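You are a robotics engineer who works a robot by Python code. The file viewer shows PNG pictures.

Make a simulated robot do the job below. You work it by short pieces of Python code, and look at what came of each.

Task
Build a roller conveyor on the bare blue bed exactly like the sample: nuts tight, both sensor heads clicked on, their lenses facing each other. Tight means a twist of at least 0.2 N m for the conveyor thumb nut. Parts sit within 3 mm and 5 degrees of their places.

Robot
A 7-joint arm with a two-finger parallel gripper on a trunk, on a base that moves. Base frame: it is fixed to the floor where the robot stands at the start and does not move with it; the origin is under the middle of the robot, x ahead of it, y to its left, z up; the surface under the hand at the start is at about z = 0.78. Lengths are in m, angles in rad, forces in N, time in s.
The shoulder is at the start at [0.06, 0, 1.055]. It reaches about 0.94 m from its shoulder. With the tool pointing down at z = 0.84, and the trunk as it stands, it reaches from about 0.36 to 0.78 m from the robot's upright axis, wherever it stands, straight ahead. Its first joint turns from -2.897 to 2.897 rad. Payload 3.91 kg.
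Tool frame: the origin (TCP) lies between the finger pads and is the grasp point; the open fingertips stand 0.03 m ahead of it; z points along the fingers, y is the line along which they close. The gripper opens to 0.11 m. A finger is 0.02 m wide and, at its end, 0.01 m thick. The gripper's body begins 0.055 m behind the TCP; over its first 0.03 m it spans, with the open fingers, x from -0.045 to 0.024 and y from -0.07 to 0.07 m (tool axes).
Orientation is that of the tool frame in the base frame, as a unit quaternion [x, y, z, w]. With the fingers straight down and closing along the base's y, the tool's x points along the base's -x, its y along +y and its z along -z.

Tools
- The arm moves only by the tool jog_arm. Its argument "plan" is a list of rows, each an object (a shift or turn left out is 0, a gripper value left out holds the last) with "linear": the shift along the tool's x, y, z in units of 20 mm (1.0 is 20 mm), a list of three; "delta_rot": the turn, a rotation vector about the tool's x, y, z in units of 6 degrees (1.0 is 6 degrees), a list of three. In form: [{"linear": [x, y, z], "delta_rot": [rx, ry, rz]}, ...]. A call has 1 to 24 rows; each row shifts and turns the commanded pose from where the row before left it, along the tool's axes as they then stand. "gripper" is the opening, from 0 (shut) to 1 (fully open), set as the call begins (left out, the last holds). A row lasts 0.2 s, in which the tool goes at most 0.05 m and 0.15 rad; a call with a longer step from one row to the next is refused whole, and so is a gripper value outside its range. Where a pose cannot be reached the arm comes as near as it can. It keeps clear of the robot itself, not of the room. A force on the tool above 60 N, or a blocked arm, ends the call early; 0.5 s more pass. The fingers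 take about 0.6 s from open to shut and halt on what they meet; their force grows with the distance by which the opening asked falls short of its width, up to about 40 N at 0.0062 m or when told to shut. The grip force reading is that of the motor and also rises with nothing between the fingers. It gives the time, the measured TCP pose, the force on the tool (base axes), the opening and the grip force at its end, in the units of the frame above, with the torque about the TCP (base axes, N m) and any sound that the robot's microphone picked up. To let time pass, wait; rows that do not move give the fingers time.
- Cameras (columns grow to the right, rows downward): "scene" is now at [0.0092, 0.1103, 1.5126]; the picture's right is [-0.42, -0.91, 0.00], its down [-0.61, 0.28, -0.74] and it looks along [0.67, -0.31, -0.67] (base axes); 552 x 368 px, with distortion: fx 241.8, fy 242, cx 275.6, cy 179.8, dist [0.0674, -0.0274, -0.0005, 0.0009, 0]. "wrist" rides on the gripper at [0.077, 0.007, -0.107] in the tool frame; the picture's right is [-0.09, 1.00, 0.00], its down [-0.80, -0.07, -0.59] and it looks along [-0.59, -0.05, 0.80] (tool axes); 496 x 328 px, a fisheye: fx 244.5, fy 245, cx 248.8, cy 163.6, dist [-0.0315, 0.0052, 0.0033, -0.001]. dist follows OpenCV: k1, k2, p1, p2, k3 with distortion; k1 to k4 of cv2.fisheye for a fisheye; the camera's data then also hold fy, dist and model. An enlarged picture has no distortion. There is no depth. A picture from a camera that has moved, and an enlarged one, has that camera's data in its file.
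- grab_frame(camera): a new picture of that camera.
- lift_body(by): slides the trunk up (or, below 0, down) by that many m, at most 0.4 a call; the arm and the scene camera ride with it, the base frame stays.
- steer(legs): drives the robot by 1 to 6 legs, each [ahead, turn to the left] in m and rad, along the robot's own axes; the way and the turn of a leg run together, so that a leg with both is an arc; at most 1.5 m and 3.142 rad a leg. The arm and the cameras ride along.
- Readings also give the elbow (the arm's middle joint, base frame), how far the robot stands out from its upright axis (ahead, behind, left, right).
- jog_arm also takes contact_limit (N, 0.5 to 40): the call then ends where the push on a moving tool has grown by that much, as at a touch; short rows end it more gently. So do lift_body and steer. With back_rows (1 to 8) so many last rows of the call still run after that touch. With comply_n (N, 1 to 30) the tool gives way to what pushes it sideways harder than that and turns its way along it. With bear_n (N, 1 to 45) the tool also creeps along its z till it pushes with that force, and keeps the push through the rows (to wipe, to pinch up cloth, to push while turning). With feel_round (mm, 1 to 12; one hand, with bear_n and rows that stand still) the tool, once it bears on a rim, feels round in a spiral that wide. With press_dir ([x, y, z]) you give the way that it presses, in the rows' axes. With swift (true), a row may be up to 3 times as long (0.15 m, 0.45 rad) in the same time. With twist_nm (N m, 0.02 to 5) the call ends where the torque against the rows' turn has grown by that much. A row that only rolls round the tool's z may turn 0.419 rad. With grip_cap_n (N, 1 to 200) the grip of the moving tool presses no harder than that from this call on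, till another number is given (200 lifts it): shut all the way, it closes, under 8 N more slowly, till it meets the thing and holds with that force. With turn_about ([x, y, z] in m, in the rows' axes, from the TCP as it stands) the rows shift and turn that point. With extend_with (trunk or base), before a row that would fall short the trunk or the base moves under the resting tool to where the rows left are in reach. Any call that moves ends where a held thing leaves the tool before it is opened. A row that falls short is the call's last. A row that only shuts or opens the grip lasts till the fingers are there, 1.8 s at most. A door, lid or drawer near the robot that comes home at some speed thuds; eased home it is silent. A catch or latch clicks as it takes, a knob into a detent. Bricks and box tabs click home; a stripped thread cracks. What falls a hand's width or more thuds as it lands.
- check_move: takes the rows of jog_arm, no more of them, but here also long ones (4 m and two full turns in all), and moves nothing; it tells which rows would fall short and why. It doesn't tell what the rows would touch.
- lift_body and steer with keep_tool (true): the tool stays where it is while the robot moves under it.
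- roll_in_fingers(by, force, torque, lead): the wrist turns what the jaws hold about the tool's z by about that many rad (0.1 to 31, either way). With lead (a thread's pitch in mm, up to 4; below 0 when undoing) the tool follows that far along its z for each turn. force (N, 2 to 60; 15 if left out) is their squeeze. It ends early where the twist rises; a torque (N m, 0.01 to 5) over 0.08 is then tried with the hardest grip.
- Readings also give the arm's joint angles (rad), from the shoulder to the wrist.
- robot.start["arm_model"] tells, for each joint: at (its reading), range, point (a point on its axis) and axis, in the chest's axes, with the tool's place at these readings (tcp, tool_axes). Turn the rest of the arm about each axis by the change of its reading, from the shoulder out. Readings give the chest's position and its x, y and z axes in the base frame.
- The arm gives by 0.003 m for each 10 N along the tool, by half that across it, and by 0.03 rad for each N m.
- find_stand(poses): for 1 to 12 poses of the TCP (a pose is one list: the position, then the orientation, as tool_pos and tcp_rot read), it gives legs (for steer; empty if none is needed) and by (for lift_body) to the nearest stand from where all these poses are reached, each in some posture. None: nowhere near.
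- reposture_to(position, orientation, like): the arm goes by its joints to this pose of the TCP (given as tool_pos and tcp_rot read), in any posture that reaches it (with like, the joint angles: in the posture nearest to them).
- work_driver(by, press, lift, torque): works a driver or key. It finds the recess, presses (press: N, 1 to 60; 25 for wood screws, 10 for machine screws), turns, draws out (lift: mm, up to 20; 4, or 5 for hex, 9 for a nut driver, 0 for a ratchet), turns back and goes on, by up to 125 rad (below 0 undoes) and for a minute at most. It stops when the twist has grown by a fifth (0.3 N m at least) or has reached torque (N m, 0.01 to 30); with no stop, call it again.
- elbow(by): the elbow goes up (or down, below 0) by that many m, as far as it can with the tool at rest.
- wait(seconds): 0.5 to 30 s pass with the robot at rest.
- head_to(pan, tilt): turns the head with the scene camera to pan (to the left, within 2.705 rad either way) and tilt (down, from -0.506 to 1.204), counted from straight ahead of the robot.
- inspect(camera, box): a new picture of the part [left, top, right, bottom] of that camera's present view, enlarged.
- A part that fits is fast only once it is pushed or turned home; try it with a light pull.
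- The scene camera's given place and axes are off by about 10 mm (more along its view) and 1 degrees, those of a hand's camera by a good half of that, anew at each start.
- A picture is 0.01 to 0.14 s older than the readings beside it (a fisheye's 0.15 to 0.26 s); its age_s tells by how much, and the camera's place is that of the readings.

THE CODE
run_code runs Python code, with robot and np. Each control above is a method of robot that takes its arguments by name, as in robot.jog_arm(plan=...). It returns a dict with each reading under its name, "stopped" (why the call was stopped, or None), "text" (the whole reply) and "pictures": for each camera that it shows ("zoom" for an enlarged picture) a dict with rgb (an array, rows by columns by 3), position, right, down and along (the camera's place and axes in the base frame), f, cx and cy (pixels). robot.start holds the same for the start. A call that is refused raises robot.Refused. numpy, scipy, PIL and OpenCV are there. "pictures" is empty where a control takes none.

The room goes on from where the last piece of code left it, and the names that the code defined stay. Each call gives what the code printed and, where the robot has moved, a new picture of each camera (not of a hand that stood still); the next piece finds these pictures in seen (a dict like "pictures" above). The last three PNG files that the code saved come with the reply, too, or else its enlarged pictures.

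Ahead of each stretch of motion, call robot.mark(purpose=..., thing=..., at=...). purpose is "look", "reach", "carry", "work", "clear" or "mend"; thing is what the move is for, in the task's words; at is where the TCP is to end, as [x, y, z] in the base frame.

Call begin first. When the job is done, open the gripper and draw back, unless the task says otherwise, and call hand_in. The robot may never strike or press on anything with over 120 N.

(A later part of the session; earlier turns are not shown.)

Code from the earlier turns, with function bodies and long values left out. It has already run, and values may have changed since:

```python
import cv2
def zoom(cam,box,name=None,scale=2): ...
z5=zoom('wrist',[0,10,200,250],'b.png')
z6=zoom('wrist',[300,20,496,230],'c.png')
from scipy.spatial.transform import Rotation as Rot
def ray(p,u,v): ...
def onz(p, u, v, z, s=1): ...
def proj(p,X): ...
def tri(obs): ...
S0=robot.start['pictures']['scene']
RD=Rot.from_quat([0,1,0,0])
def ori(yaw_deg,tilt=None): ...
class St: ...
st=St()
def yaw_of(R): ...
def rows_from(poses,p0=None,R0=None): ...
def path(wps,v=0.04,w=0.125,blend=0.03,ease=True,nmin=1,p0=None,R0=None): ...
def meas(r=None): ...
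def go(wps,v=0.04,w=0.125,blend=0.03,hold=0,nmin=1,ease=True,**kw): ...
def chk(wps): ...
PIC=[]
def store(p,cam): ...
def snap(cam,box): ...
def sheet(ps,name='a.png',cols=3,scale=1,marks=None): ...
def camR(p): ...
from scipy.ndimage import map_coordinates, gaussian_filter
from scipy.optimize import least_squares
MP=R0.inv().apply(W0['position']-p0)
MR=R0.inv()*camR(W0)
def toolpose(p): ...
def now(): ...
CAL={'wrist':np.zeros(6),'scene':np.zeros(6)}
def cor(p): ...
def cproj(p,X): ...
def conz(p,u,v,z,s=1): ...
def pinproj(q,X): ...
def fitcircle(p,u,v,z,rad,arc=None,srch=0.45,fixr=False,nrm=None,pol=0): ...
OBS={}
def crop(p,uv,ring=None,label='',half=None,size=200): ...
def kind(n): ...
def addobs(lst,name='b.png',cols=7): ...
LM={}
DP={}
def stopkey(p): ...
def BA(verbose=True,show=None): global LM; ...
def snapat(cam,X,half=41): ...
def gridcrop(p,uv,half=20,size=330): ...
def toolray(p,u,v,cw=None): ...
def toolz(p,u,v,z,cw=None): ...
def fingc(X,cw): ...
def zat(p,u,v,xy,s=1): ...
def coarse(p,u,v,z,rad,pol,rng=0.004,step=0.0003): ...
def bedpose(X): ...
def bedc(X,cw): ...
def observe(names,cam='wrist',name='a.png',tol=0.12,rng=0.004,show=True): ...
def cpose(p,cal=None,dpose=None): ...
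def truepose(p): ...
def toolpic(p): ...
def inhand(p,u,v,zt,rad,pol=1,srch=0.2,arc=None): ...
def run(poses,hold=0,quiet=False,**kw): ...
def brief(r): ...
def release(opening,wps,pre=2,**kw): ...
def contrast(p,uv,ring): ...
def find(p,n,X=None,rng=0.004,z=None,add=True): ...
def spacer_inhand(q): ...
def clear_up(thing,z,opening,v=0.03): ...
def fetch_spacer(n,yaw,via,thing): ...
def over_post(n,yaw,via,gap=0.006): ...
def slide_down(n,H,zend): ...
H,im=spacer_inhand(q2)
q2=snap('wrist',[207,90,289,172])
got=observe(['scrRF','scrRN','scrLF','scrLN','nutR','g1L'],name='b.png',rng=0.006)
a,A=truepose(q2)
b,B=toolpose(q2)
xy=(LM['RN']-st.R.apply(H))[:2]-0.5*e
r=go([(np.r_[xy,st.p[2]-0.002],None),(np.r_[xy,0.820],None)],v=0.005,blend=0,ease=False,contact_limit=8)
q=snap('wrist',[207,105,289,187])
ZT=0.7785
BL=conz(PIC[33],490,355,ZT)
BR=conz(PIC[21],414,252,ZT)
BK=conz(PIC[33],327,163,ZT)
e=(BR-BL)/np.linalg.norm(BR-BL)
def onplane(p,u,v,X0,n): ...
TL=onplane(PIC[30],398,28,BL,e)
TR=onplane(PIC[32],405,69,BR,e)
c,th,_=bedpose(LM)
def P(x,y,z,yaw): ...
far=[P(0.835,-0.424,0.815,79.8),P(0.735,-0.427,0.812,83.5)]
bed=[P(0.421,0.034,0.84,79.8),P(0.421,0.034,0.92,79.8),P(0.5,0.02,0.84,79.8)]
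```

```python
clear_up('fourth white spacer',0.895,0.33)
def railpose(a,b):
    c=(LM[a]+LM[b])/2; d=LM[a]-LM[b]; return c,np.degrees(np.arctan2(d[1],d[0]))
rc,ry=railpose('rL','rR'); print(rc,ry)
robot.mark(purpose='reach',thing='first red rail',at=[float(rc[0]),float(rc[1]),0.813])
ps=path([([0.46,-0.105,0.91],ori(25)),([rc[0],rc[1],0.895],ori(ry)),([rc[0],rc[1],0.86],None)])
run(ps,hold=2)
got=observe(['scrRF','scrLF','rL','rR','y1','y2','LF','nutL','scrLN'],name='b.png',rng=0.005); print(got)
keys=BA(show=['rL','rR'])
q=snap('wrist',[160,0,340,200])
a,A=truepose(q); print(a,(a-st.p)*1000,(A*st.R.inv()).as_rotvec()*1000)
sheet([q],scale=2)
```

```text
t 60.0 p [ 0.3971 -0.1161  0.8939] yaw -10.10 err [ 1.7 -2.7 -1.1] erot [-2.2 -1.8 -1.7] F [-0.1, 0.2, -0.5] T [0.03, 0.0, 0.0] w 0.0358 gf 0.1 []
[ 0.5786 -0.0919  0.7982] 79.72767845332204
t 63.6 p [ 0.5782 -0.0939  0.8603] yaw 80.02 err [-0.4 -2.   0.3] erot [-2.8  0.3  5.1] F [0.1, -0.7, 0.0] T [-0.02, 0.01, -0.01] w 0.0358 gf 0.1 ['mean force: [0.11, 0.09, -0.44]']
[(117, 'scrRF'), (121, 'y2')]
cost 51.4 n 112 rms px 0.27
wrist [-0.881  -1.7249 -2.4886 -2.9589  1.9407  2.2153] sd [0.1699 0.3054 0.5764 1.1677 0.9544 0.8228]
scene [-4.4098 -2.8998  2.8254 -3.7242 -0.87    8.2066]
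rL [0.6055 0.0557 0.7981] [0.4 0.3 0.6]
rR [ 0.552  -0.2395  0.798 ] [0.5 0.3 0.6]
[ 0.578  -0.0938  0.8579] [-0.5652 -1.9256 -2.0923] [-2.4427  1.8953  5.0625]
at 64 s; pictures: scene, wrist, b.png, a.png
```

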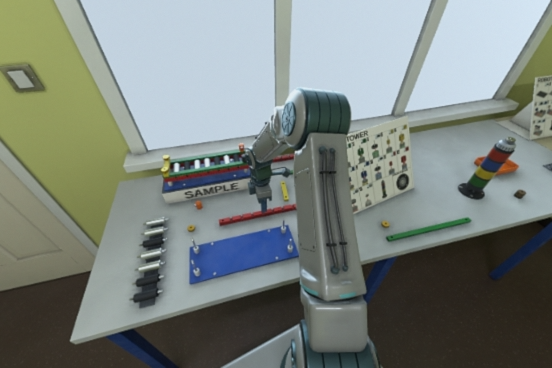

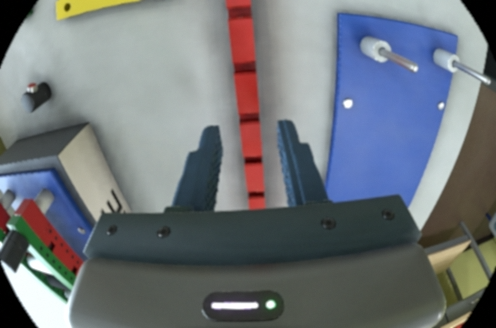

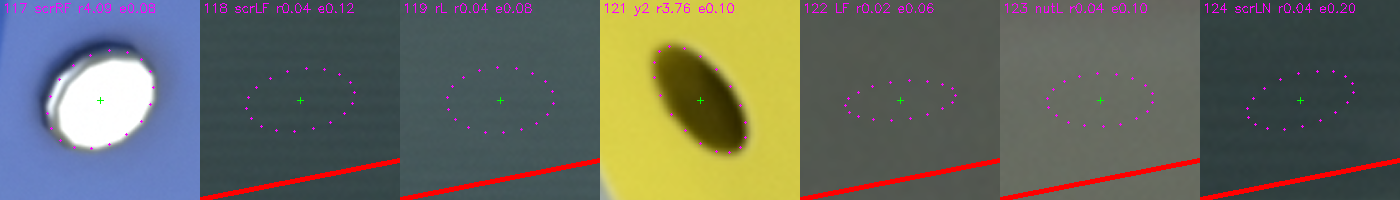

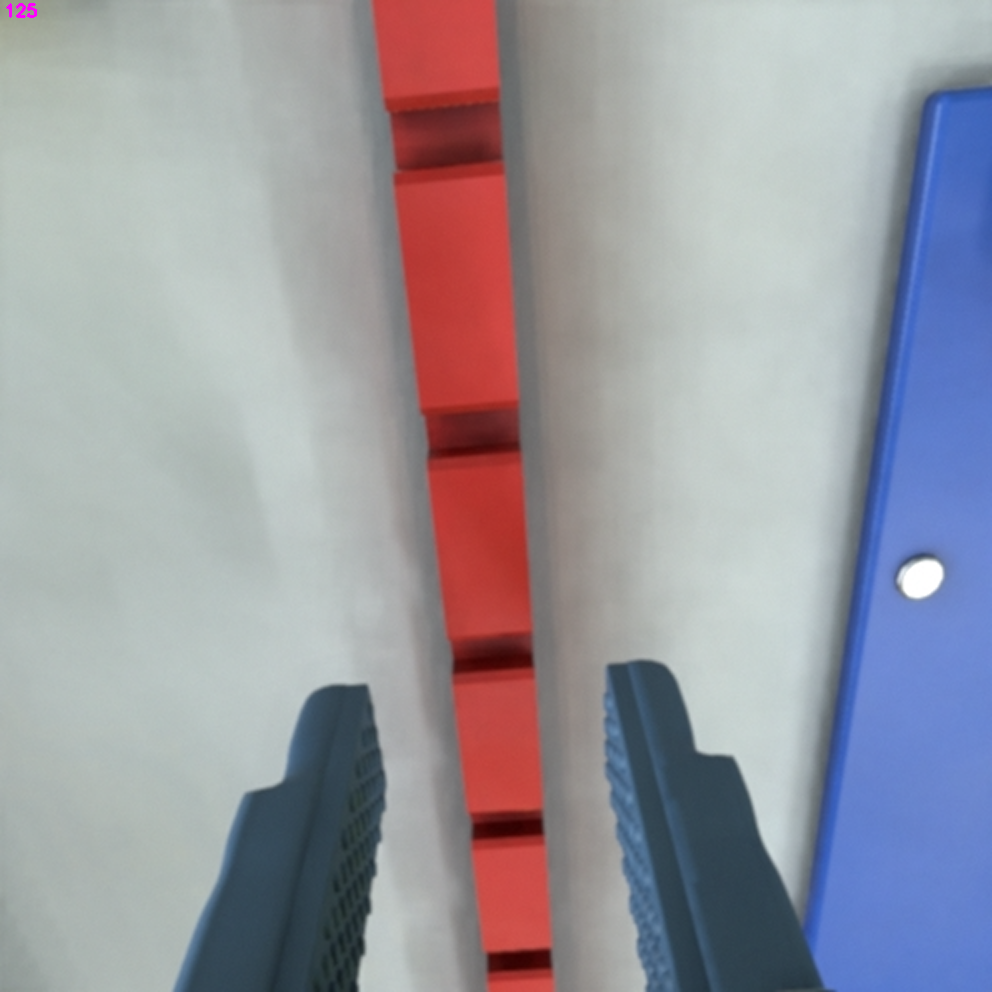

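```python
ps=path([([rc[0],rc[1]+0.001,0.835],ori(ry-0.1))],v=0.02,ease=False)
ps+=path([([rc[0],rc[1]+0.001,0.8135],None)],v=0.008,ease=False,p0=ps[-1][0],R0=ps[-1][1])
run(ps)
r=go([(st.p,None)],hold=3,gripper=0.0,grip_cap_n=200)
def rect(p,xr,yr,z,res=0.0001,frame='tool',c=None,yaw=None):
    xs=np.arange(xr[0],xr[1],res); ys=np.arange(yr[0],yr[1],res); Xg,Yg=np.meshgrid(xs,ys)
    if frame=='tool':
        Z=z(Xg) if callable(z) else z+0*Xg
        P=RD.apply(np.c_[Xg.ravel(),Yg.ravel(),Z.ravel()]); q=toolpic(p)
    else:
        P=Rot.from_euler('z',yaw,degrees=True).apply(np.c_[Xg.ravel(),Yg.ravel(),0*Xg.ravel()])+np.r_[c[:2],z]; q=cor(p)
    uv=pinproj(q,P).reshape(len(ys),len(xs),2).astype(np.float32)
    return cv2.remap(np.ascontiguousarray(p['rgb']),uv[...,0],uv[...,1],cv2.INTER_CUBIC),xs,ys
def railpics():
    return [snap('wrist',[195,0,285,90]),snap('wrist',[200,60,290,150]),snap('wrist',[206,125,296,215])]
RP=railpics()
sheet([rect(p,(-0.06,0.08),(-0.014,0.014),0.0155)[0] for p in RP],'a.png',cols=1); sheet(RP,'b.png')
```

```text
t 64.9 p [ 0.5799 -0.0925  0.8122] yaw 80.02 err [ 1.3 -1.6 -1.3] erot [-2.8  0.3  6.9] F [0.0, -0.4, -0.2] T [0.01, 0.0, -0.02] w 0.0358 gf 0.0 []
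t 66.0 p [ 0.5798 -0.0925  0.8124] yaw 79.61 err [ 1.2 -1.6 -1.1] erot [-2.6  3.1 -0.3] F [0.9, -0.5, 0.1] T [-0.03, -0.04, 0.02] w 0.0155 gf 39.6 ['mean force: [-0.02, 0.13, 0.42]']
at 66 s; pictures: scene, wrist, a.png, b.png
```

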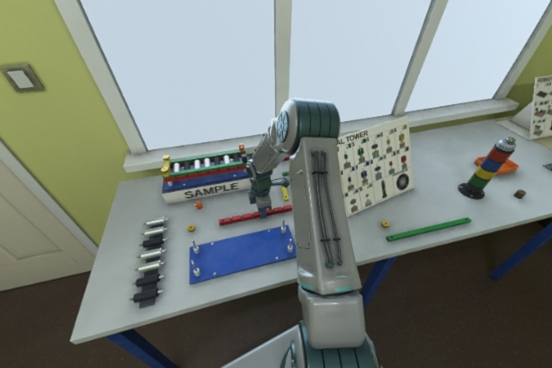

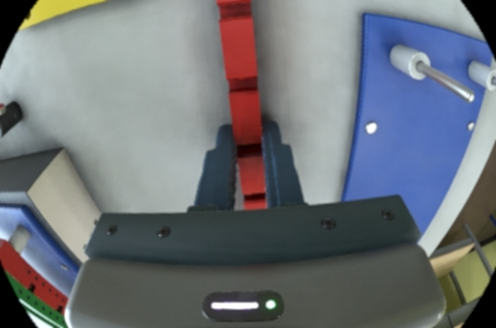

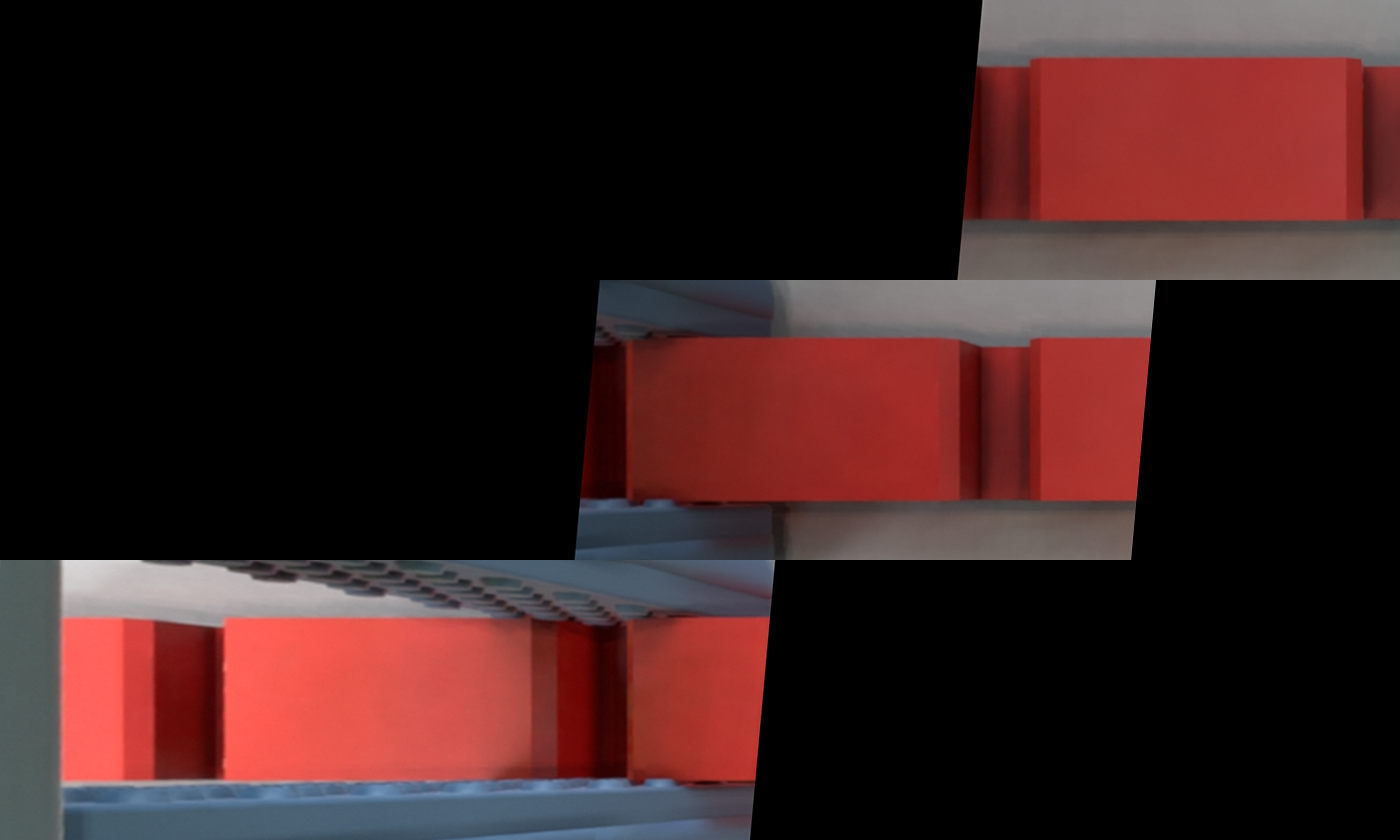

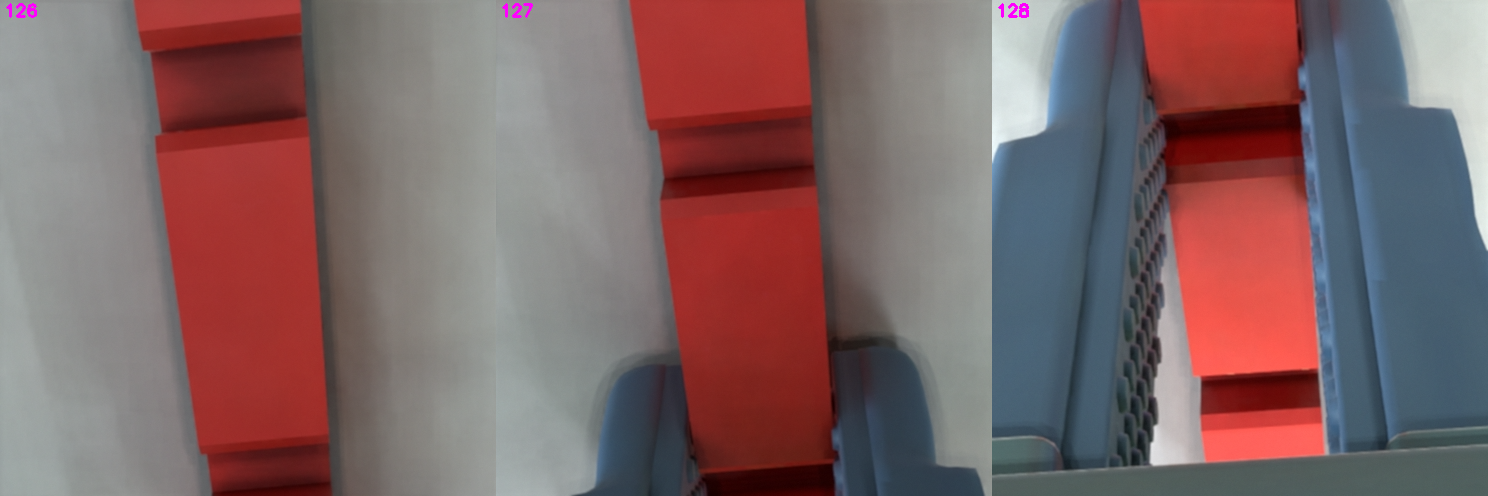

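```python
def edge_peak(prof,xs,x0,rng):
    g=np.linalg.norm(np.gradient(gaussian_filter(prof,(1.2,0)),axis=0),axis=1); m=abs(xs-x0)<rng
    if not m.any(): return None,0
    k=np.where(m)[0][g[m].argmax()]; j=np.arange(max(0,k-3),min(len(xs),k+4)); w=np.maximum(g[j]-0.5*g[k],0)
    return (w*xs[j]).sum()/(w.sum()+1e-12),g[k]
def rail_inhand(RP,z0,notches=True,x0=0.0,hw=0.008,verbose=True):
    o=MP+MR.apply(CAL['wrist'][:3]); par=np.array([x0,0,z0,0,0.]) # x0,y0,z0,dz/dx,dy/dx
    for it in range(3):
        E=[];N=[]
        for p in RP:
            im,xs,ys=rect(p,(-0.055,0.082),(-0.014,0.014),lambda X:par[2]+par[3]*X); f=im.astype(float); ok=(im.sum(2)>0).all(0)
            ok=np.convolve(ok,np.ones(41),'same')>40.5
            chroma=f/(f.sum(2,keepdims=True)+20)*255
            for x in np.arange(-0.052,0.078,0.003):
                i=np.argmin(abs(xs-x))
                if not ok[i] or (notches and abs((x-par[0]+0.02)%0.04-0.02)<0.008): continue
                for sgn in (-1,1):
                    if (-0.03<x<0.02) or (sgn>0 and x<0): continue
                    y,g=edge_peak(chroma[:,i-8:i+9].mean(1),ys,par[1]+par[4]*x+sgn*hw,0.0015)
                    if g>3: E.append((np.array([x,y,par[2]+par[3]*x]),sgn))
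            if notches:
                prof=f[100:180].mean(0)
                for k in (-1,0,1,2):
                    for sgn in (-1,1):
                        xe=par[0]+0.04*k+sgn*0.005; i=np.argmin(abs(xs-xe))
                        if xe>0.08 or not ok[i]: continue
                        x,g=edge_peak(prof,xs,xe,0.0006)
                        if g>0.5: N.append((np.array([x,0,par[2]+par[3]*x]),0.04*k+sgn*0.005))
        def back(P,q):
            d=P-o; t=(q[2]+q[3]*o[0]-o[2])/(d[2]-q[3]*d[0]); return o+t*d
        def res(q):
            r=[(lambda B:B[1]-(q[1]+q[4]*B[0]+s*hw))(back(P,q))/0.00004 for P,s in E]
            r+=[(back(P,q)[0]-q[0]-m)/0.00008 for P,m in N]
            return np.r_[r,(q[0]-x0)/0.01,(q[2]-z0)/0.003,q[3]/0.02]
        s=least_squares(res,par,loss='soft_l1',x_scale=1e-3); par=s.x
    if verbose: print('rail x0,y0,z0,pitch,yaw (mm,mrad)',(par*1000).round(2),'n',len(E),len(N),'res',np.median(abs(s.fun)).round(2))
    return par
def rail_holes(par,thick,span=0.15):
    return [np.array([par[0]+s*span,par[1]+par[4]*s*span,par[2]+par[3]*s*span+thick]) for s in (-1,1)]
par=rail_inhand(RP,0.0131,x0=-0.0002)
def postpose(a,b):
    c=(LM[a]+LM[b])/2; d=LM[a]-LM[b]; return c,np.degrees(np.arctan2(d[1],d[0]))
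pc,py=postpose('LF','RF'); print(pc,py)
robot.mark(purpose='carry',thing='first red rail onto the far posts',at=[float(pc[0]),float(pc[1]),0.842])
ps=path([(np.r_[st.p[:2],0.92],None),([pc[0],pc[1],0.92],ori(py))],v=0.03,blend=0.04)
ps+=path([([pc[0],pc[1],0.904],None)],v=0.007,ease=False,p0=ps[-1][0],R0=ps[-1][1])
run(ps,hold=2)
RP=railpics(); par=rail_inhand(RP,par[2],x0=par[0])
got=observe(['scrRF','scrLF','scrRN','scrLN','nutL','y1'],name='b.png',rng=0.005); print(got)
```

```text
rail x0,y0,z0,pitch,yaw (mm,mrad) [-0.29  0.04 13.03 -0.68 -0.36] n 28 9 res 0.29
[0.4996 0.0195 0.8578] 79.69368866699239
t 68.9 p [0.5013 0.0192 0.9033] yaw 79.61 err [ 1.7 -0.3 -0.7] erot [-2.6  3.1 -1.4] F [-0.2, -0.1, -2.2] T [0.0, 0.03, 0.02] w 0.0155 gf 39.7 ['mean force: [0.22, 0.06, -2.57]']
rail x0,y0,z0,pitch,yaw (mm,mrad) [-0.4  -0.02 13.27  2.32 -0.58] n 29 9 res 0.27
[(135, 'scrLN')]
at 69 s; pictures: scene, wrist, b.png
```

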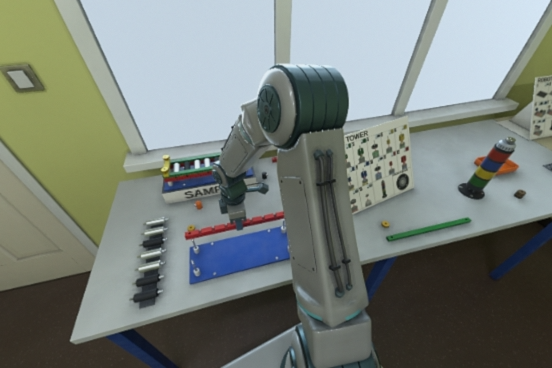

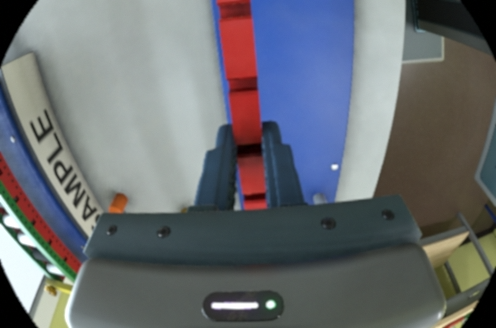

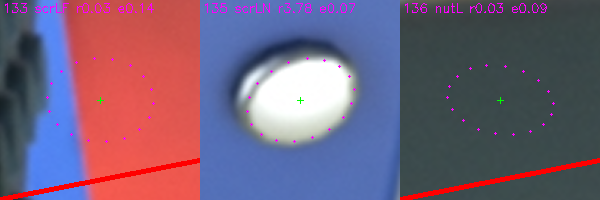

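```python
def bedframe():
    c,th,_=bedpose(LM); return np.r_[c,0],np.array([np.cos(th),np.sin(th),0]),np.array([-np.sin(th),np.cos(th),0])
def edge_obs(p,side,hw=0.065,z=0.7855,us=None,rng=0.004):
    c,ew,eu=bedframe(); q=cor(p); f=p['rgb'].astype(float); H,W=f.shape[:2]
    bl=gaussian_filter(f[...,2]-f[...,0],0.8); R_=gaussian_filter(f[...,0],0.8); out=[]
    for u in (np.arange(-0.16,0.161,0.008) if us is None else us):
        ws=np.linspace(hw-rng,hw+rng,81); P=c+u*eu+side*ws[:,None]*ew+[0,0,z]
        if ((P-q['position'])@q['along']).min()<0.02: continue
        uv=pinproj(q,P)
        if uv.min()<3 or uv[:,0].max()>W-4 or uv[:,1].max()>H-4: continue
        b=map_coordinates(bl,[uv[:,1],uv[:,0]],order=1); rr=map_coordinates(R_,[uv[:,1],uv[:,0]],order=1)
        if b[:8].mean()<55 or abs(b[-8:].mean())>18 or rr[-8:].mean()<90: continue
        g=-np.gradient(gaussian_filter(b,1.5)); k=g.argmax()
        if k<6 or k>74: continue
        j=np.arange(k-5,k+6); w=np.maximum(g[j]-0.5*g[k],0); kk=(w*j).sum()/w.sum()
        out.append((np.array([np.interp(kk,np.arange(81),uv[:,i]) for i in (0,1)]),u))
    return out
rowsE=[]
for p in PIC:
    if p['cam']!='wrist' or stopkey(p) not in DP or p['id']>116: continue
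    if sum(1 for (i,n) in OBS if stopkey(PIC[i])==stopkey(p))<4: continue
    c,ew,eu=bedframe()
    for side in (-1,1):
        ob=edge_obs(p,side)
        if len(ob)>=3:
            o,_=cpose(p); w=[side*((conz(p,*uv,0.7855)-c)@ew) for uv,u in ob]
            ang=np.degrees(np.arctan2(0.065-side*((o-c)@ew),o[2]-0.7855)); rowsE.append((ang,np.median(w)*1000,np.std(w)*1000,p['id'],side,len(ob)))
for r_ in sorted(rowsE): print(np.round(r_,2))
```

```text
[-16.58  66.85   0.03  29.     1.     6.  ]
[-16.58  66.87   0.02  28.     1.     5.  ]
[-14.63  65.14   0.56 111.    -1.    11.  ]
[-14.63  65.6    0.19 113.    -1.    32.  ]
[-14.42  65.17   0.55 102.    -1.    11.  ]
[-14.42  65.42   0.1  105.    -1.    18.  ]
[-14.42  65.5    0.19 104.    -1.    34.  ]
[-13.37  65.2    0.07  72.    -1.     5.  ]
[-13.37  65.27   0.05  68.    -1.    12.  ]
[-12.57  64.9    0.19  82.    -1.    12.  ]
[-12.57  64.95   0.19  80.    -1.    14.  ]
[-12.57  65.26   0.05  78.    -1.    11.  ]
[-3.34 64.99  0.03  7.   -1.   11.  ]
[-3.34 65.09  0.02  6.   -1.   13.  ]
[ 6.43 64.79  0.04 92.   -1.   29.  ]
[ 6.98 64.51  0.11 48.   -1.   29.  ]
[ 6.98 64.58  0.15 47.   -1.   29.  ]
[11.68 64.62  0.01 17.   -1.    9.  ]
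[11.91 64.73  0.03 16.    1.   10.  ]
[11.91 64.82  0.02 15.    1.   11.  ]
[21.1  64.5   0.01  7.    1.    8.  ]
[21.1  64.51  0.02 10.    1.   10.  ]
[21.1  64.6   0.06  6.    1.    8.  ]
[22.93 64.49  0.24 47.    1.   31.  ]
[22.93 64.5   0.22 48.    1.   32.  ]
[22.93 64.55  0.02 44.    1.   12.  ]
[22.93 64.55  0.02 43.    1.    6.  ]
[22.93 64.61  0.04 55.    1.   11.  ]
[22.93 64.62  0.05 50.    1.   16.  ]
[25.7  64.32  0.06 91.    1.   16.  ]
[25.7  64.52  0.02 94.    1.    9.  ]
[25.7  64.56  0.02 88.    1.   11.  ]
[25.7  64.6   0.02 87.    1.    5.  ]
[37.47 64.22  0.11 76.    1.    9.  ]
[37.47 64.39  0.01 69.    1.    6.  ]
[37.47 64.47  0.04 73.    1.   17.  ]
[38.15 64.25  0.18 83.    1.    6.  ]
[38.15 64.32  0.03 81.    1.   17.  ]
[38.15 64.32  0.08 80.    1.    5.  ]
[38.15 64.35  0.12 82.    1.    6.  ]
[ 40.07  64.02   0.05 105.     1.    11.  ]
[ 40.07  64.1    0.06 106.     1.    11.  ]
[ 40.07  64.3    0.07 103.     1.    16.  ]
[ 40.07  64.48   0.01 101.     1.     7.  ]
[ 40.55  64.32   0.08 112.     1.    17.  ]
[ 40.55  64.48   0.01 110.     1.     7.  ]
at 69 s; pictures: none, as the robot has not moved
```

```python
def camfromtool(a,A):
    cw=CAL['wrist']; return a+A.apply(MP+MR.apply(cw[:3])),A*MR*Rot.from_rotvec(cw[3:])
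def localize(pts,edges=(),held=(),verbose=True):
    """pts: (pic,uv,X,sig px); edges: (pic,uv,side); held: (scene pic,uv,point in tool)"""
    b,B=now(); m,M=meas(); b=(b+m)/2; c,ew,eu=bedframe()
    def res(x):
        a=b+x[:3]; A=Rot.from_rotvec(x[3:])*B; o,R=camfromtool(a,A); r=[x[:3]/0.0008,x[3:]/0.002]
        for p,uv,X,sg in pts:
            Y=R.inv().apply(X-o); r.append((np.array([p['cx'],p['cy']])+p['f']*Y[:2]/Y[2]-uv)/sg)
        if len(edges):
            D=R.apply(np.array([[(uv[0]-p['cx'])/p['f'],(uv[1]-p['cy'])/p['f'],1] for p,uv,s in edges])); S=np.array([s for _,_,s in edges])
            P=o+D*((0.7855-o[2])/D[:,2])[:,None]; ang=np.degrees(np.arctan2(0.065-S*((o-c)@ew),o[2]-0.7855))
            r.append((S*((P-c)@ew)-(0.0649-0.000015*ang))/0.00012/np.sqrt(max(1,len(edges)/12)))
        for p,uv,Xt in held: r.append((pinproj(cor(p),a+A.apply(Xt))[0]-uv)/0.6)
        return np.concatenate(r)
    s=least_squares(res,np.zeros(6),x_scale=1e-3,loss='soft_l1',f_scale=1.5); x=s.x; sd=np.sqrt(np.diag(np.linalg.inv(s.jac.T@s.jac)))
    a=b+x[:3]; A=Rot.from_rotvec(x[3:])*B
    if verbose: print('true-read',(x*1000).round(1),'sd',(sd*1000).round(2),'cost %.1f'%s.cost,'n',len(pts),len(edges),len(held),'true-cmd',((a-st.p)*1000).round(1),((A*st.R.inv()).as_rotvec()*1000).round(1))
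    return a,A
def bed_edges(sides=(-1,1),us=(-0.08,0,0.08)):
    c,ew,eu=bedframe(); out=[]
    for side in sides:
        for u in us:
            p=snapat('wrist',c+u*eu+side*0.065*ew+[0,0,0.7855],half=45)
            if p is None: continue
            out+=[(p,uv,side) for uv,_ in edge_obs(p,side)]
    return out
def held_scene(Xt,n='rL',rng=0.004):
    a,A=now(); X=a+A.apply(Xt); p=snapat('scene',X); uv,r_,C,im=find(p,n,X=X,rng=rng,add=False)
    return (p,uv,Xt),r_,im
def gotpts(got,sig=0.7): return [(PIC[i],OBS[(i,n)],LM[n],sig) for i,n in got]
pts=gotpts(got,1.5)
for k in got: del OBS[k]
E=bed_edges()
top=rail_holes(par,0); hs,r_,im=held_scene(top[0]); print(r_)
def report(a,A,holes,posts):
    c,ew,eu=bedframe(); out=[]
    for h,n in zip(holes,posts):
        d=LM[n]-(a+A.apply(h)); out.append(d); print(n,'post-hole: across %.2f along %.2f dz %.1f'%(d@ew*1000,d@eu*1000,d[2]*1000))
    return out
a,A=localize(pts,E); report(a,A,rail_holes(par,0.02),['LF','RF'])
a,A=localize(pts,E,[hs]); D=report(a,A,rail_holes(par,0.02),['LF','RF'])
sheet([hs[0],im],scale=2)
```

```text
0.0037092052469953236
true-read [-1.   0.2 -0.5  0.3  0.4  0.5] sd [0.26 0.44 0.19 1.33 1.94 0.58] cost 1.5 n 1 74 0 true-cmd [-0.1  0.2 -1.8] [-2.   1.7 -0.7]
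LF post-hole: across 0.12 along -0.51 dz -4.2
RF post-hole: across 0.15 along -0.50 dz -18.1
true-read [-1.1  0.1 -0.5  0.3  0.4  0.5] sd [0.25 0.25 0.19 1.13 1.9  0.52] cost 1.6 n 1 74 1 true-cmd [-0.1  0.1 -1.8] [-2.   1.7 -0.7]
LF post-hole: across 0.13 along -0.38 dz -4.2
RF post-hole: across 0.16 along -0.37 dz -18.1
at 69 s; pictures: none, as the robot has not moved
```

```python
xy=st.p[:2]+0.7*(D[0]+D[1])[:2]/2
r=go([(np.r_[xy,0.877],None)],v=0.004,ease=False,contact_limit=3.5,hold=0)
q=snapat('scene',LM['LF']); RP=railpics(); par2=rail_inhand(RP,par[2],x0=par[0]); sheet([q],'c.png',scale=2)
```

```text
t 70.7 p [0.4999 0.0192 0.875 ] yaw 79.61 err [ 0.2  0.  -2. ] erot [-1.3  1.5 -1.4] F [-0.5, -0.2, -1.6] T [-0.01, 0.0, -0.01] w 0.0155 gf 40.2 []
rail x0,y0,z0,pitch,yaw (mm,mrad) [-0.37 -0.02 13.25  2.86 -0.55] n 28 9 res 0.26
at 71 s; pictures: scene, wrist, c.png
```

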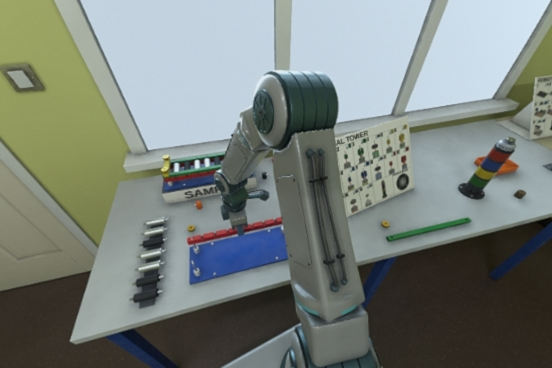

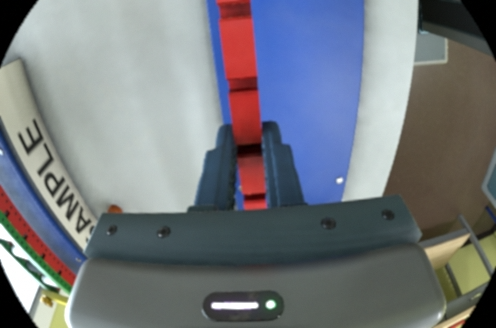

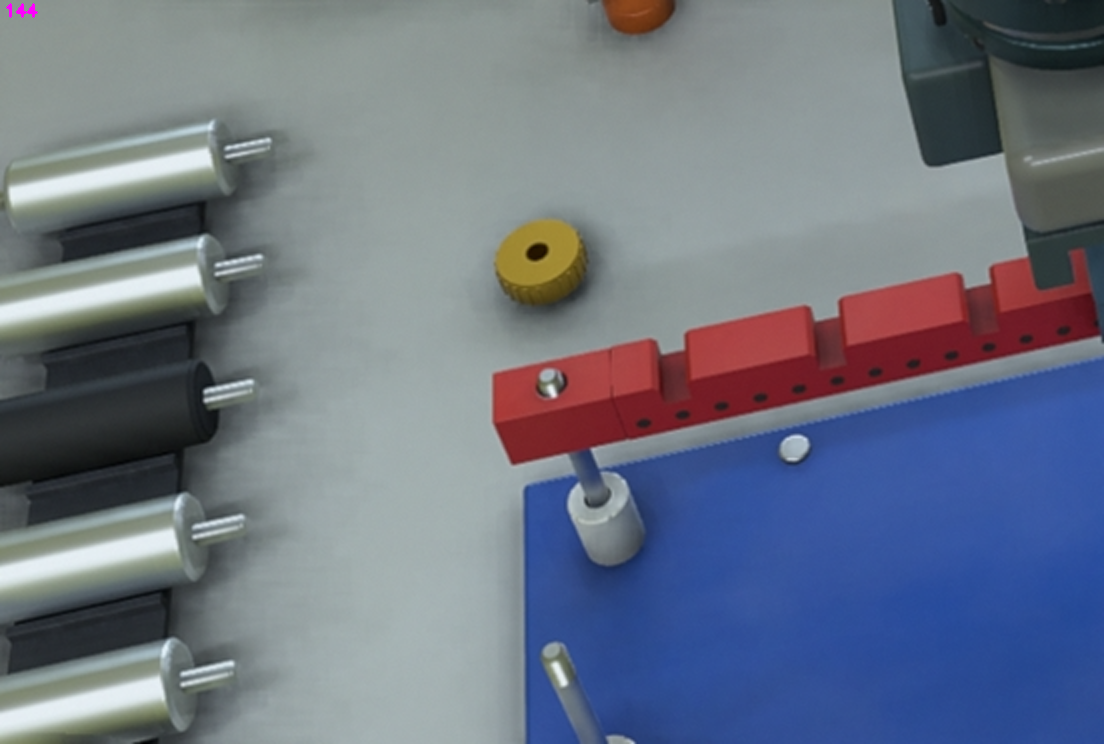

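```python
r=go([(np.r_[xy,0.836],None)],v=0.005,ease=False,contact_limit=8)
print(now()[0])
q=snapat('scene',LM['LF']); RP=railpics(); par2=rail_inhand(RP,par[2],x0=par[0]); sheet([q,PIC[23],PIC[30]],'c.png',scale=1.3,cols=2)
```

```text
t 73.1 p [0.4996 0.018  0.8426] yaw 79.70 err [-0.1 -1.2  0.7] erot [0.3 2.8 0.1] F [-0.7, 0.2, -0.4] T [-0.21, 0.05, -0.01] w 0.0155 gf 40.1 ["stopped in row 9: the force on the tool changed by as much as was asked; the commanded pose now lies on the row's line, as far along as the tool got"]
[0.4999 0.0183 0.8413]
rail x0,y0,z0,pitch,yaw (mm,mrad) [-0.3  -0.03 13.05 -0.43  0.16] n 28 9 res 0.16
at 73 s; pictures: scene, wrist, c.png
```

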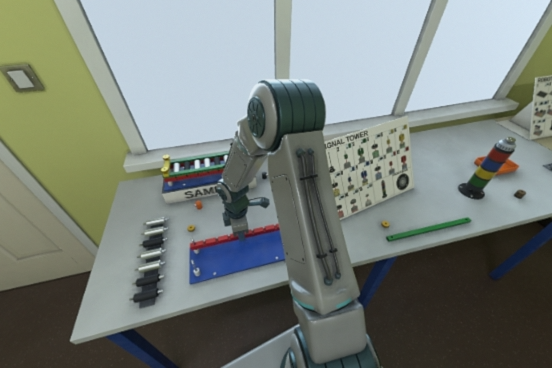

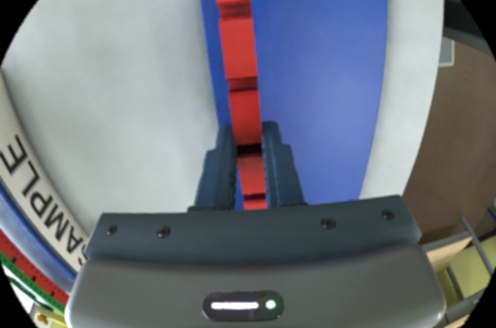

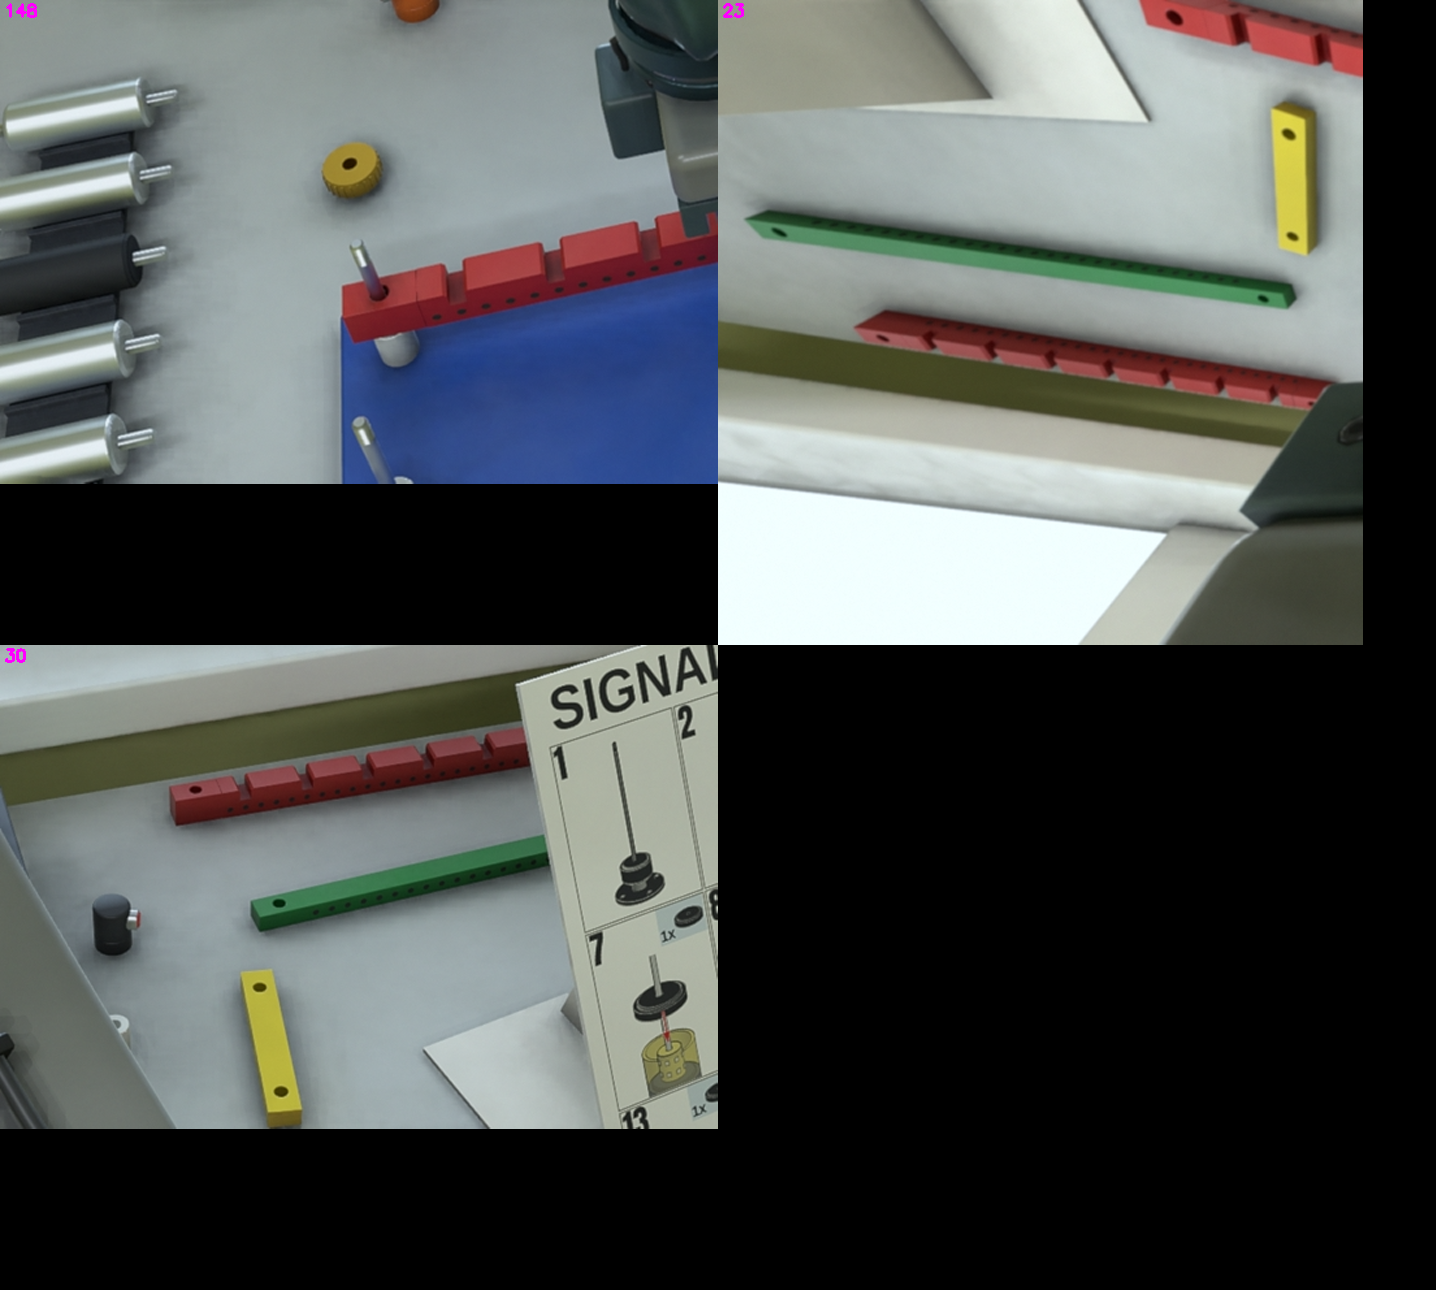

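```python
def line_from(obs):
    c,ew,eu=bedframe(); A=[];b=[]
    for p,u,v in obs:
        o,d=ray(cor(p),u,v); n=np.cross(d,eu); n/=np.linalg.norm(n); A.append([n@ew,n[2]]); b.append(n@o)
    x,rs,_,_=np.linalg.lstsq(np.array(A),np.array(b),rcond=None); return x,np.array(A)@x-b
f23=lambda u,v:(PIC[23],(u-718)/1.3,v/1.3); f30=lambda u,v:(PIC[30],u/1.3,(v-645)/1.3)
print('sill bottom w,z',line_from([f23(718,367),f23(1290,447),f30(0,752),f30(515,683)]))
print('sill top w,z',line_from([f23(718,418),f23(1250,487),f30(0,702),f30(430,645)]))
print('table back',line_from([f23(718,321),f23(1300,408),f30(10,805),f30(515,722)]))
c,ew,eu=bedframe(); tw=lambda X:np.round([X@ew,X@eu,X[2]],3)
print('bed',tw(c),'r2',tw(railpose('r2L','r2R')[0]),'g2',tw(railpose('g2L','g2R')[0]),'edge',tw(conz(S0,71,341,ZT)))
a1=snap('wrist',[380,0,496,200]); a2=snap('scene',[200,250,460,368])
sheet([a1,a2],'a.png',scale=1.6)
```

```text
sill bottom w,z (array([0.9298, 0.82  ]), array([-0.0002,  0.0005, -0.0045,  0.0042]))
sill top w,z (array([0.937 , 0.8531]), array([-0.    ,  0.0002, -0.0031,  0.003 ]))
table back (array([0.9369, 0.7782]), array([-0.0006,  0.0006, -0.0003,  0.0003]))
bed [0.448 0.108 0.   ] r2 [ 0.897 -0.268  0.798] g2 [ 0.799 -0.29   0.79 ] edge [0.317 0.574 0.778]
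at 73 s; pictures: a.png
```

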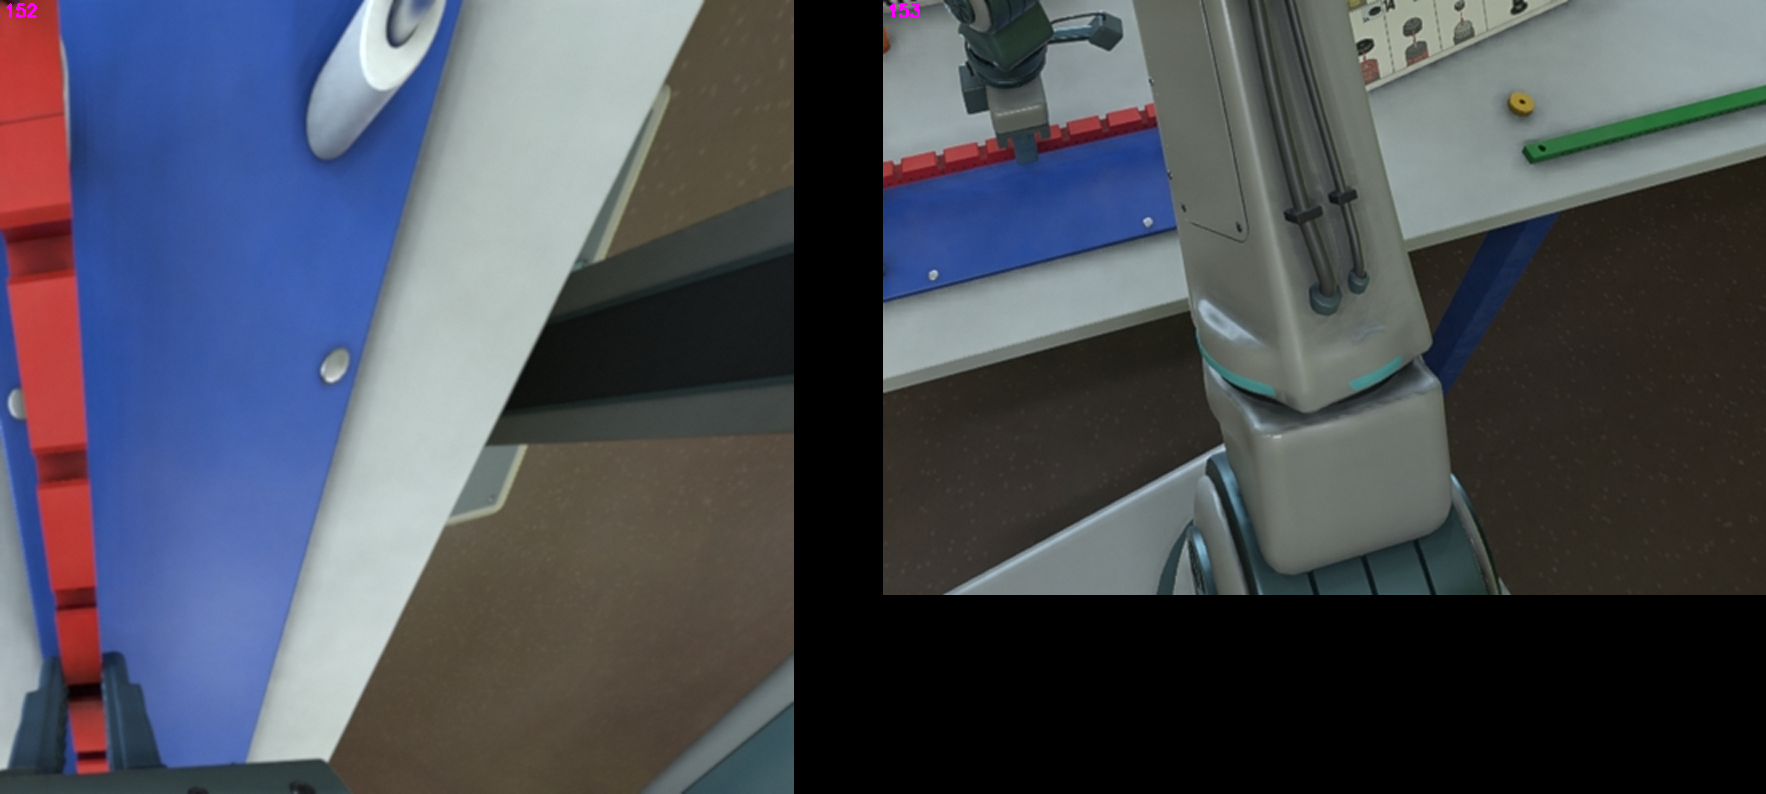

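```python
def plane2(o1,o2):
    o,d1=ray(cor(o1[0]),*o1[1:]); _,d2=ray(cor(o2[0]),*o2[1:]); n=np.cross(d1,d2); n/=np.linalg.norm(n); return n,n@o
def isect(pa,pb,y):
    return np.linalg.solve(np.array([pa[0],pb[0],[0,1,0]]),[pa[1],pb[1],y])
for nm,pa,pb in [('sill bottom',plane2(f23(718,367),f23(1290,447)),plane2(f30(0,752),f30(515,683))),('sill top',plane2(f23(718,418),f23(1250,487)),plane2(f30(0,702),f30(430,645)))]:
    print(nm,isect(pa,pb,-0.25),isect(pa,pb,-0.55))
z5['cam']='wrist';z6['cam']='wrist'
def line_y(obs):
    A=[];b=[]
    for p,u,v in obs:
        o,d=ray(cor(p),u,v); n=np.cross(d,[0,1,0]); n/=np.linalg.norm(n); A.append([n[0],n[2]]); b.append(n@o); print('  ray',o,d, 'at z=.8/.7/.6',[round(float((o+d*(z-o[2])/d[2])[0]),3) for z in (.89,.8,.7,.6)])
    x,rs,_,_=np.linalg.lstsq(np.array(A),np.array(b),rcond=None); return x,np.array(A)@x-b
print('chest bottom',line_y([(z5,305,38),(z5,490,9),(a1,642/1.6,792/1.6),(a1,793/1.6,655/1.6)]))
line_y([(a2,(945-883)/1.6,595/1.6),(a2,(1222-883)/1.6,447/1.6)])
print('leg top',conz(a2,(1490-883)/1.6,232/1.6,0.74),conz(a2,(1558-883)/1.6,215/1.6,0.74))
print('base corners',[conz(z5,335,211,z) for z in (0.2,0.3,0.4)],[conz(a1,500/1.6,512/1.6,z) for z in (0.2,0.3,0.4)],[conz(z5,445,203,z) for z in (0.2,0.3,0.4)])
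a3=snap('wrist',[400,130,496,328]); a4=snap('wrist',[400,0,496,110]); sheet([a3,a4],'a.png',scale=1.5)
```

```text
sill bottom [ 0.9248 -0.25    0.805 ] [ 0.7983 -0.55    0.8466]
sill top [ 0.9174 -0.25    0.8477] [ 0.817  -0.55    0.8704]
  ray [ 0.3567 -0.0504  1.1825] [-0.4441 -0.1496 -0.8834] at z=.8/.7/.6 [0.21, 0.164, 0.114, 0.064]
  ray [ 0.3567 -0.0504  1.1825] [-0.4256  0.3001 -0.8537] at z=.8/.7/.6 [0.211, 0.166, 0.116, 0.066]
  ray [ 0.4796 -0.0591  0.9493] [-0.7172  0.6156 -0.3267] at z=.8/.7/.6 [0.349, 0.152, -0.068, -0.287]
  ray [ 0.4796 -0.0591  0.9493] [-0.8213  0.4296 -0.3753] at z=.8/.7/.6 [0.35, 0.153, -0.066, -0.285]
chest bottom (array([0.169 , 0.8076]), array([ 0.0007, -0.0007,  0.0002, -0.0002]))
  ray [0.0149 0.1127 1.5126] [ 0.2363  0.0994 -0.9666] at z=.8/.7/.6 [0.167, 0.189, 0.214, 0.238]
  ray [0.0149 0.1127 1.5126] [ 0.2318 -0.1903 -0.954 ] at z=.8/.7/.6 [0.166, 0.188, 0.212, 0.237]
leg top [ 0.2574 -0.3753  0.74  ] [ 0.2425 -0.4499  0.74  ]
base corners [array([ 0.2217, -0.2174,  0.2   ]), array([ 0.2355, -0.2004,  0.3   ]), array([ 0.2492, -0.1834,  0.4   ])] [array([-0.2934,  0.2328,  0.2   ]), array([-0.1902,  0.1938,  0.3   ]), array([-0.0871,  0.1549,  0.4   ])] [array([0.2372, 0.2227, 0.2   ]), array([0.2493, 0.1949, 0.3   ]), array([0.2615, 0.1671, 0.4   ])]
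at 73 s; pictures: a.png
```

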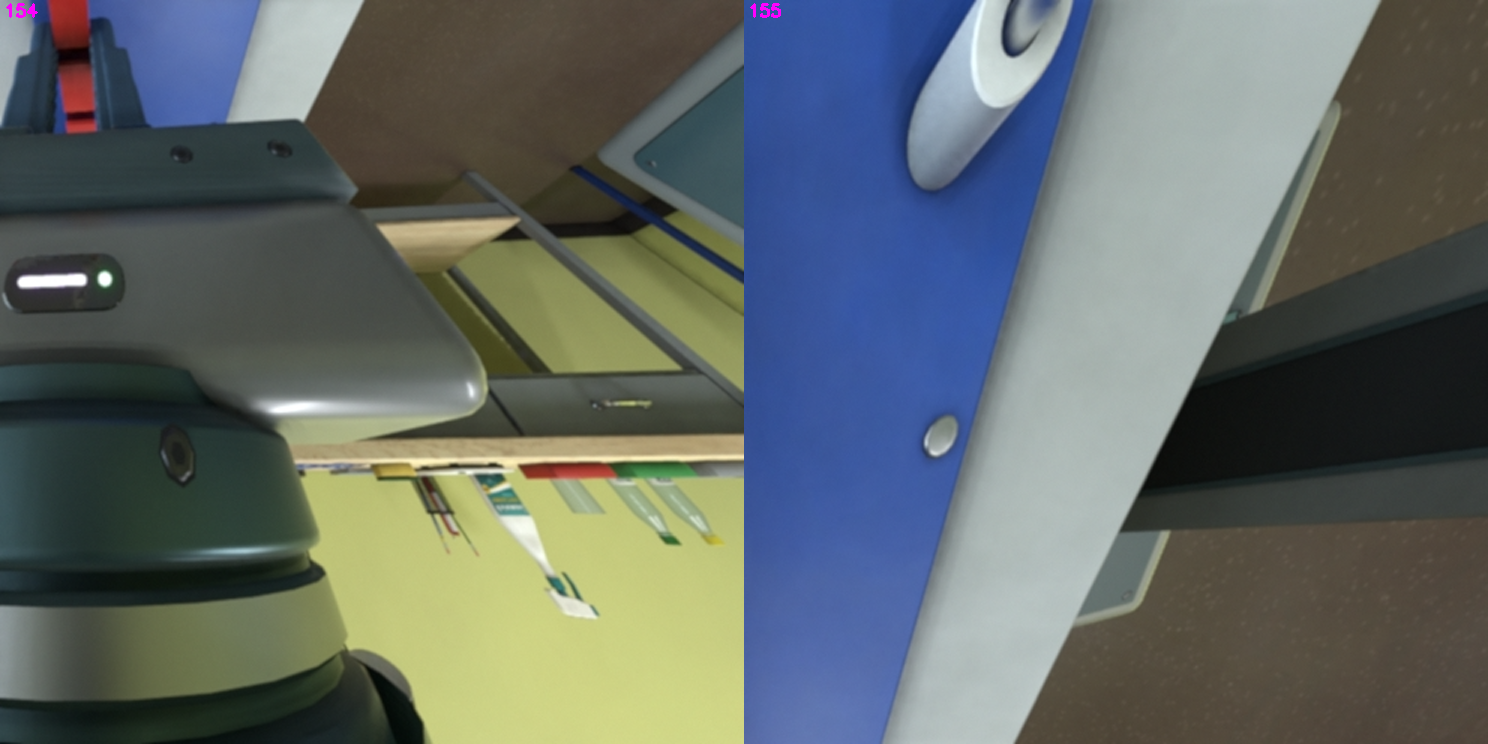

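```python
def hline(obs):
    def res(x):
        d_=np.array([-np.sin(x[2]),np.cos(x[2]),0]); X=np.array([x[0],-0.424,x[1]]); r=[]
        for p,u,v in obs:
            o,d=ray(cor(p),u,v); n=np.cross(d,d_); n/=np.linalg.norm(n); r.append(n@(X-o))
        return np.array(r)*1000
    s=least_squares(res,[0.9,0.83,-0.17]); return s.x[:2],np.degrees(s.x[2]),s.fun.round(1)
f85=lambda u,v:(PIC[85],u/2.5,v/2.5)
print('bottom',hline([f23(718,367),f23(1290,447),f85(620,367),f85(1379,247)]))
print('top',hline([f23(718,418),f23(1250,487),f85(620,266),f85(1379,148)]))
print('table',hline([f23(718,321),f23(1300,408),f85(690,458),f85(1379,346)]))
print('glass',hline([f23(718,482),f23(1165,533),f85(420,130),f85(1050,50)]))
sheet([PIC[23]],'b.png',scale=2.5)
```

```text
bottom (array([0.8936, 0.8054]), np.float64(-10.251227126974083), array([-0.3,  0.3, -0.4,  0.4]))
top (array([0.8975, 0.8421]), np.float64(-10.269654394977362), array([-0.1,  0.1, -0.1,  0.1]))
table (array([0.8744, 0.7787]), np.float64(-10.184444339059743), array([-0.4,  0.4, -0.6,  0.6]))
glass (array([0.9572, 0.861 ]), np.float64(-11.228374089804236), array([-1.2,  1.2, -1.2,  1.1]))
at 73 s; pictures: b.png
```

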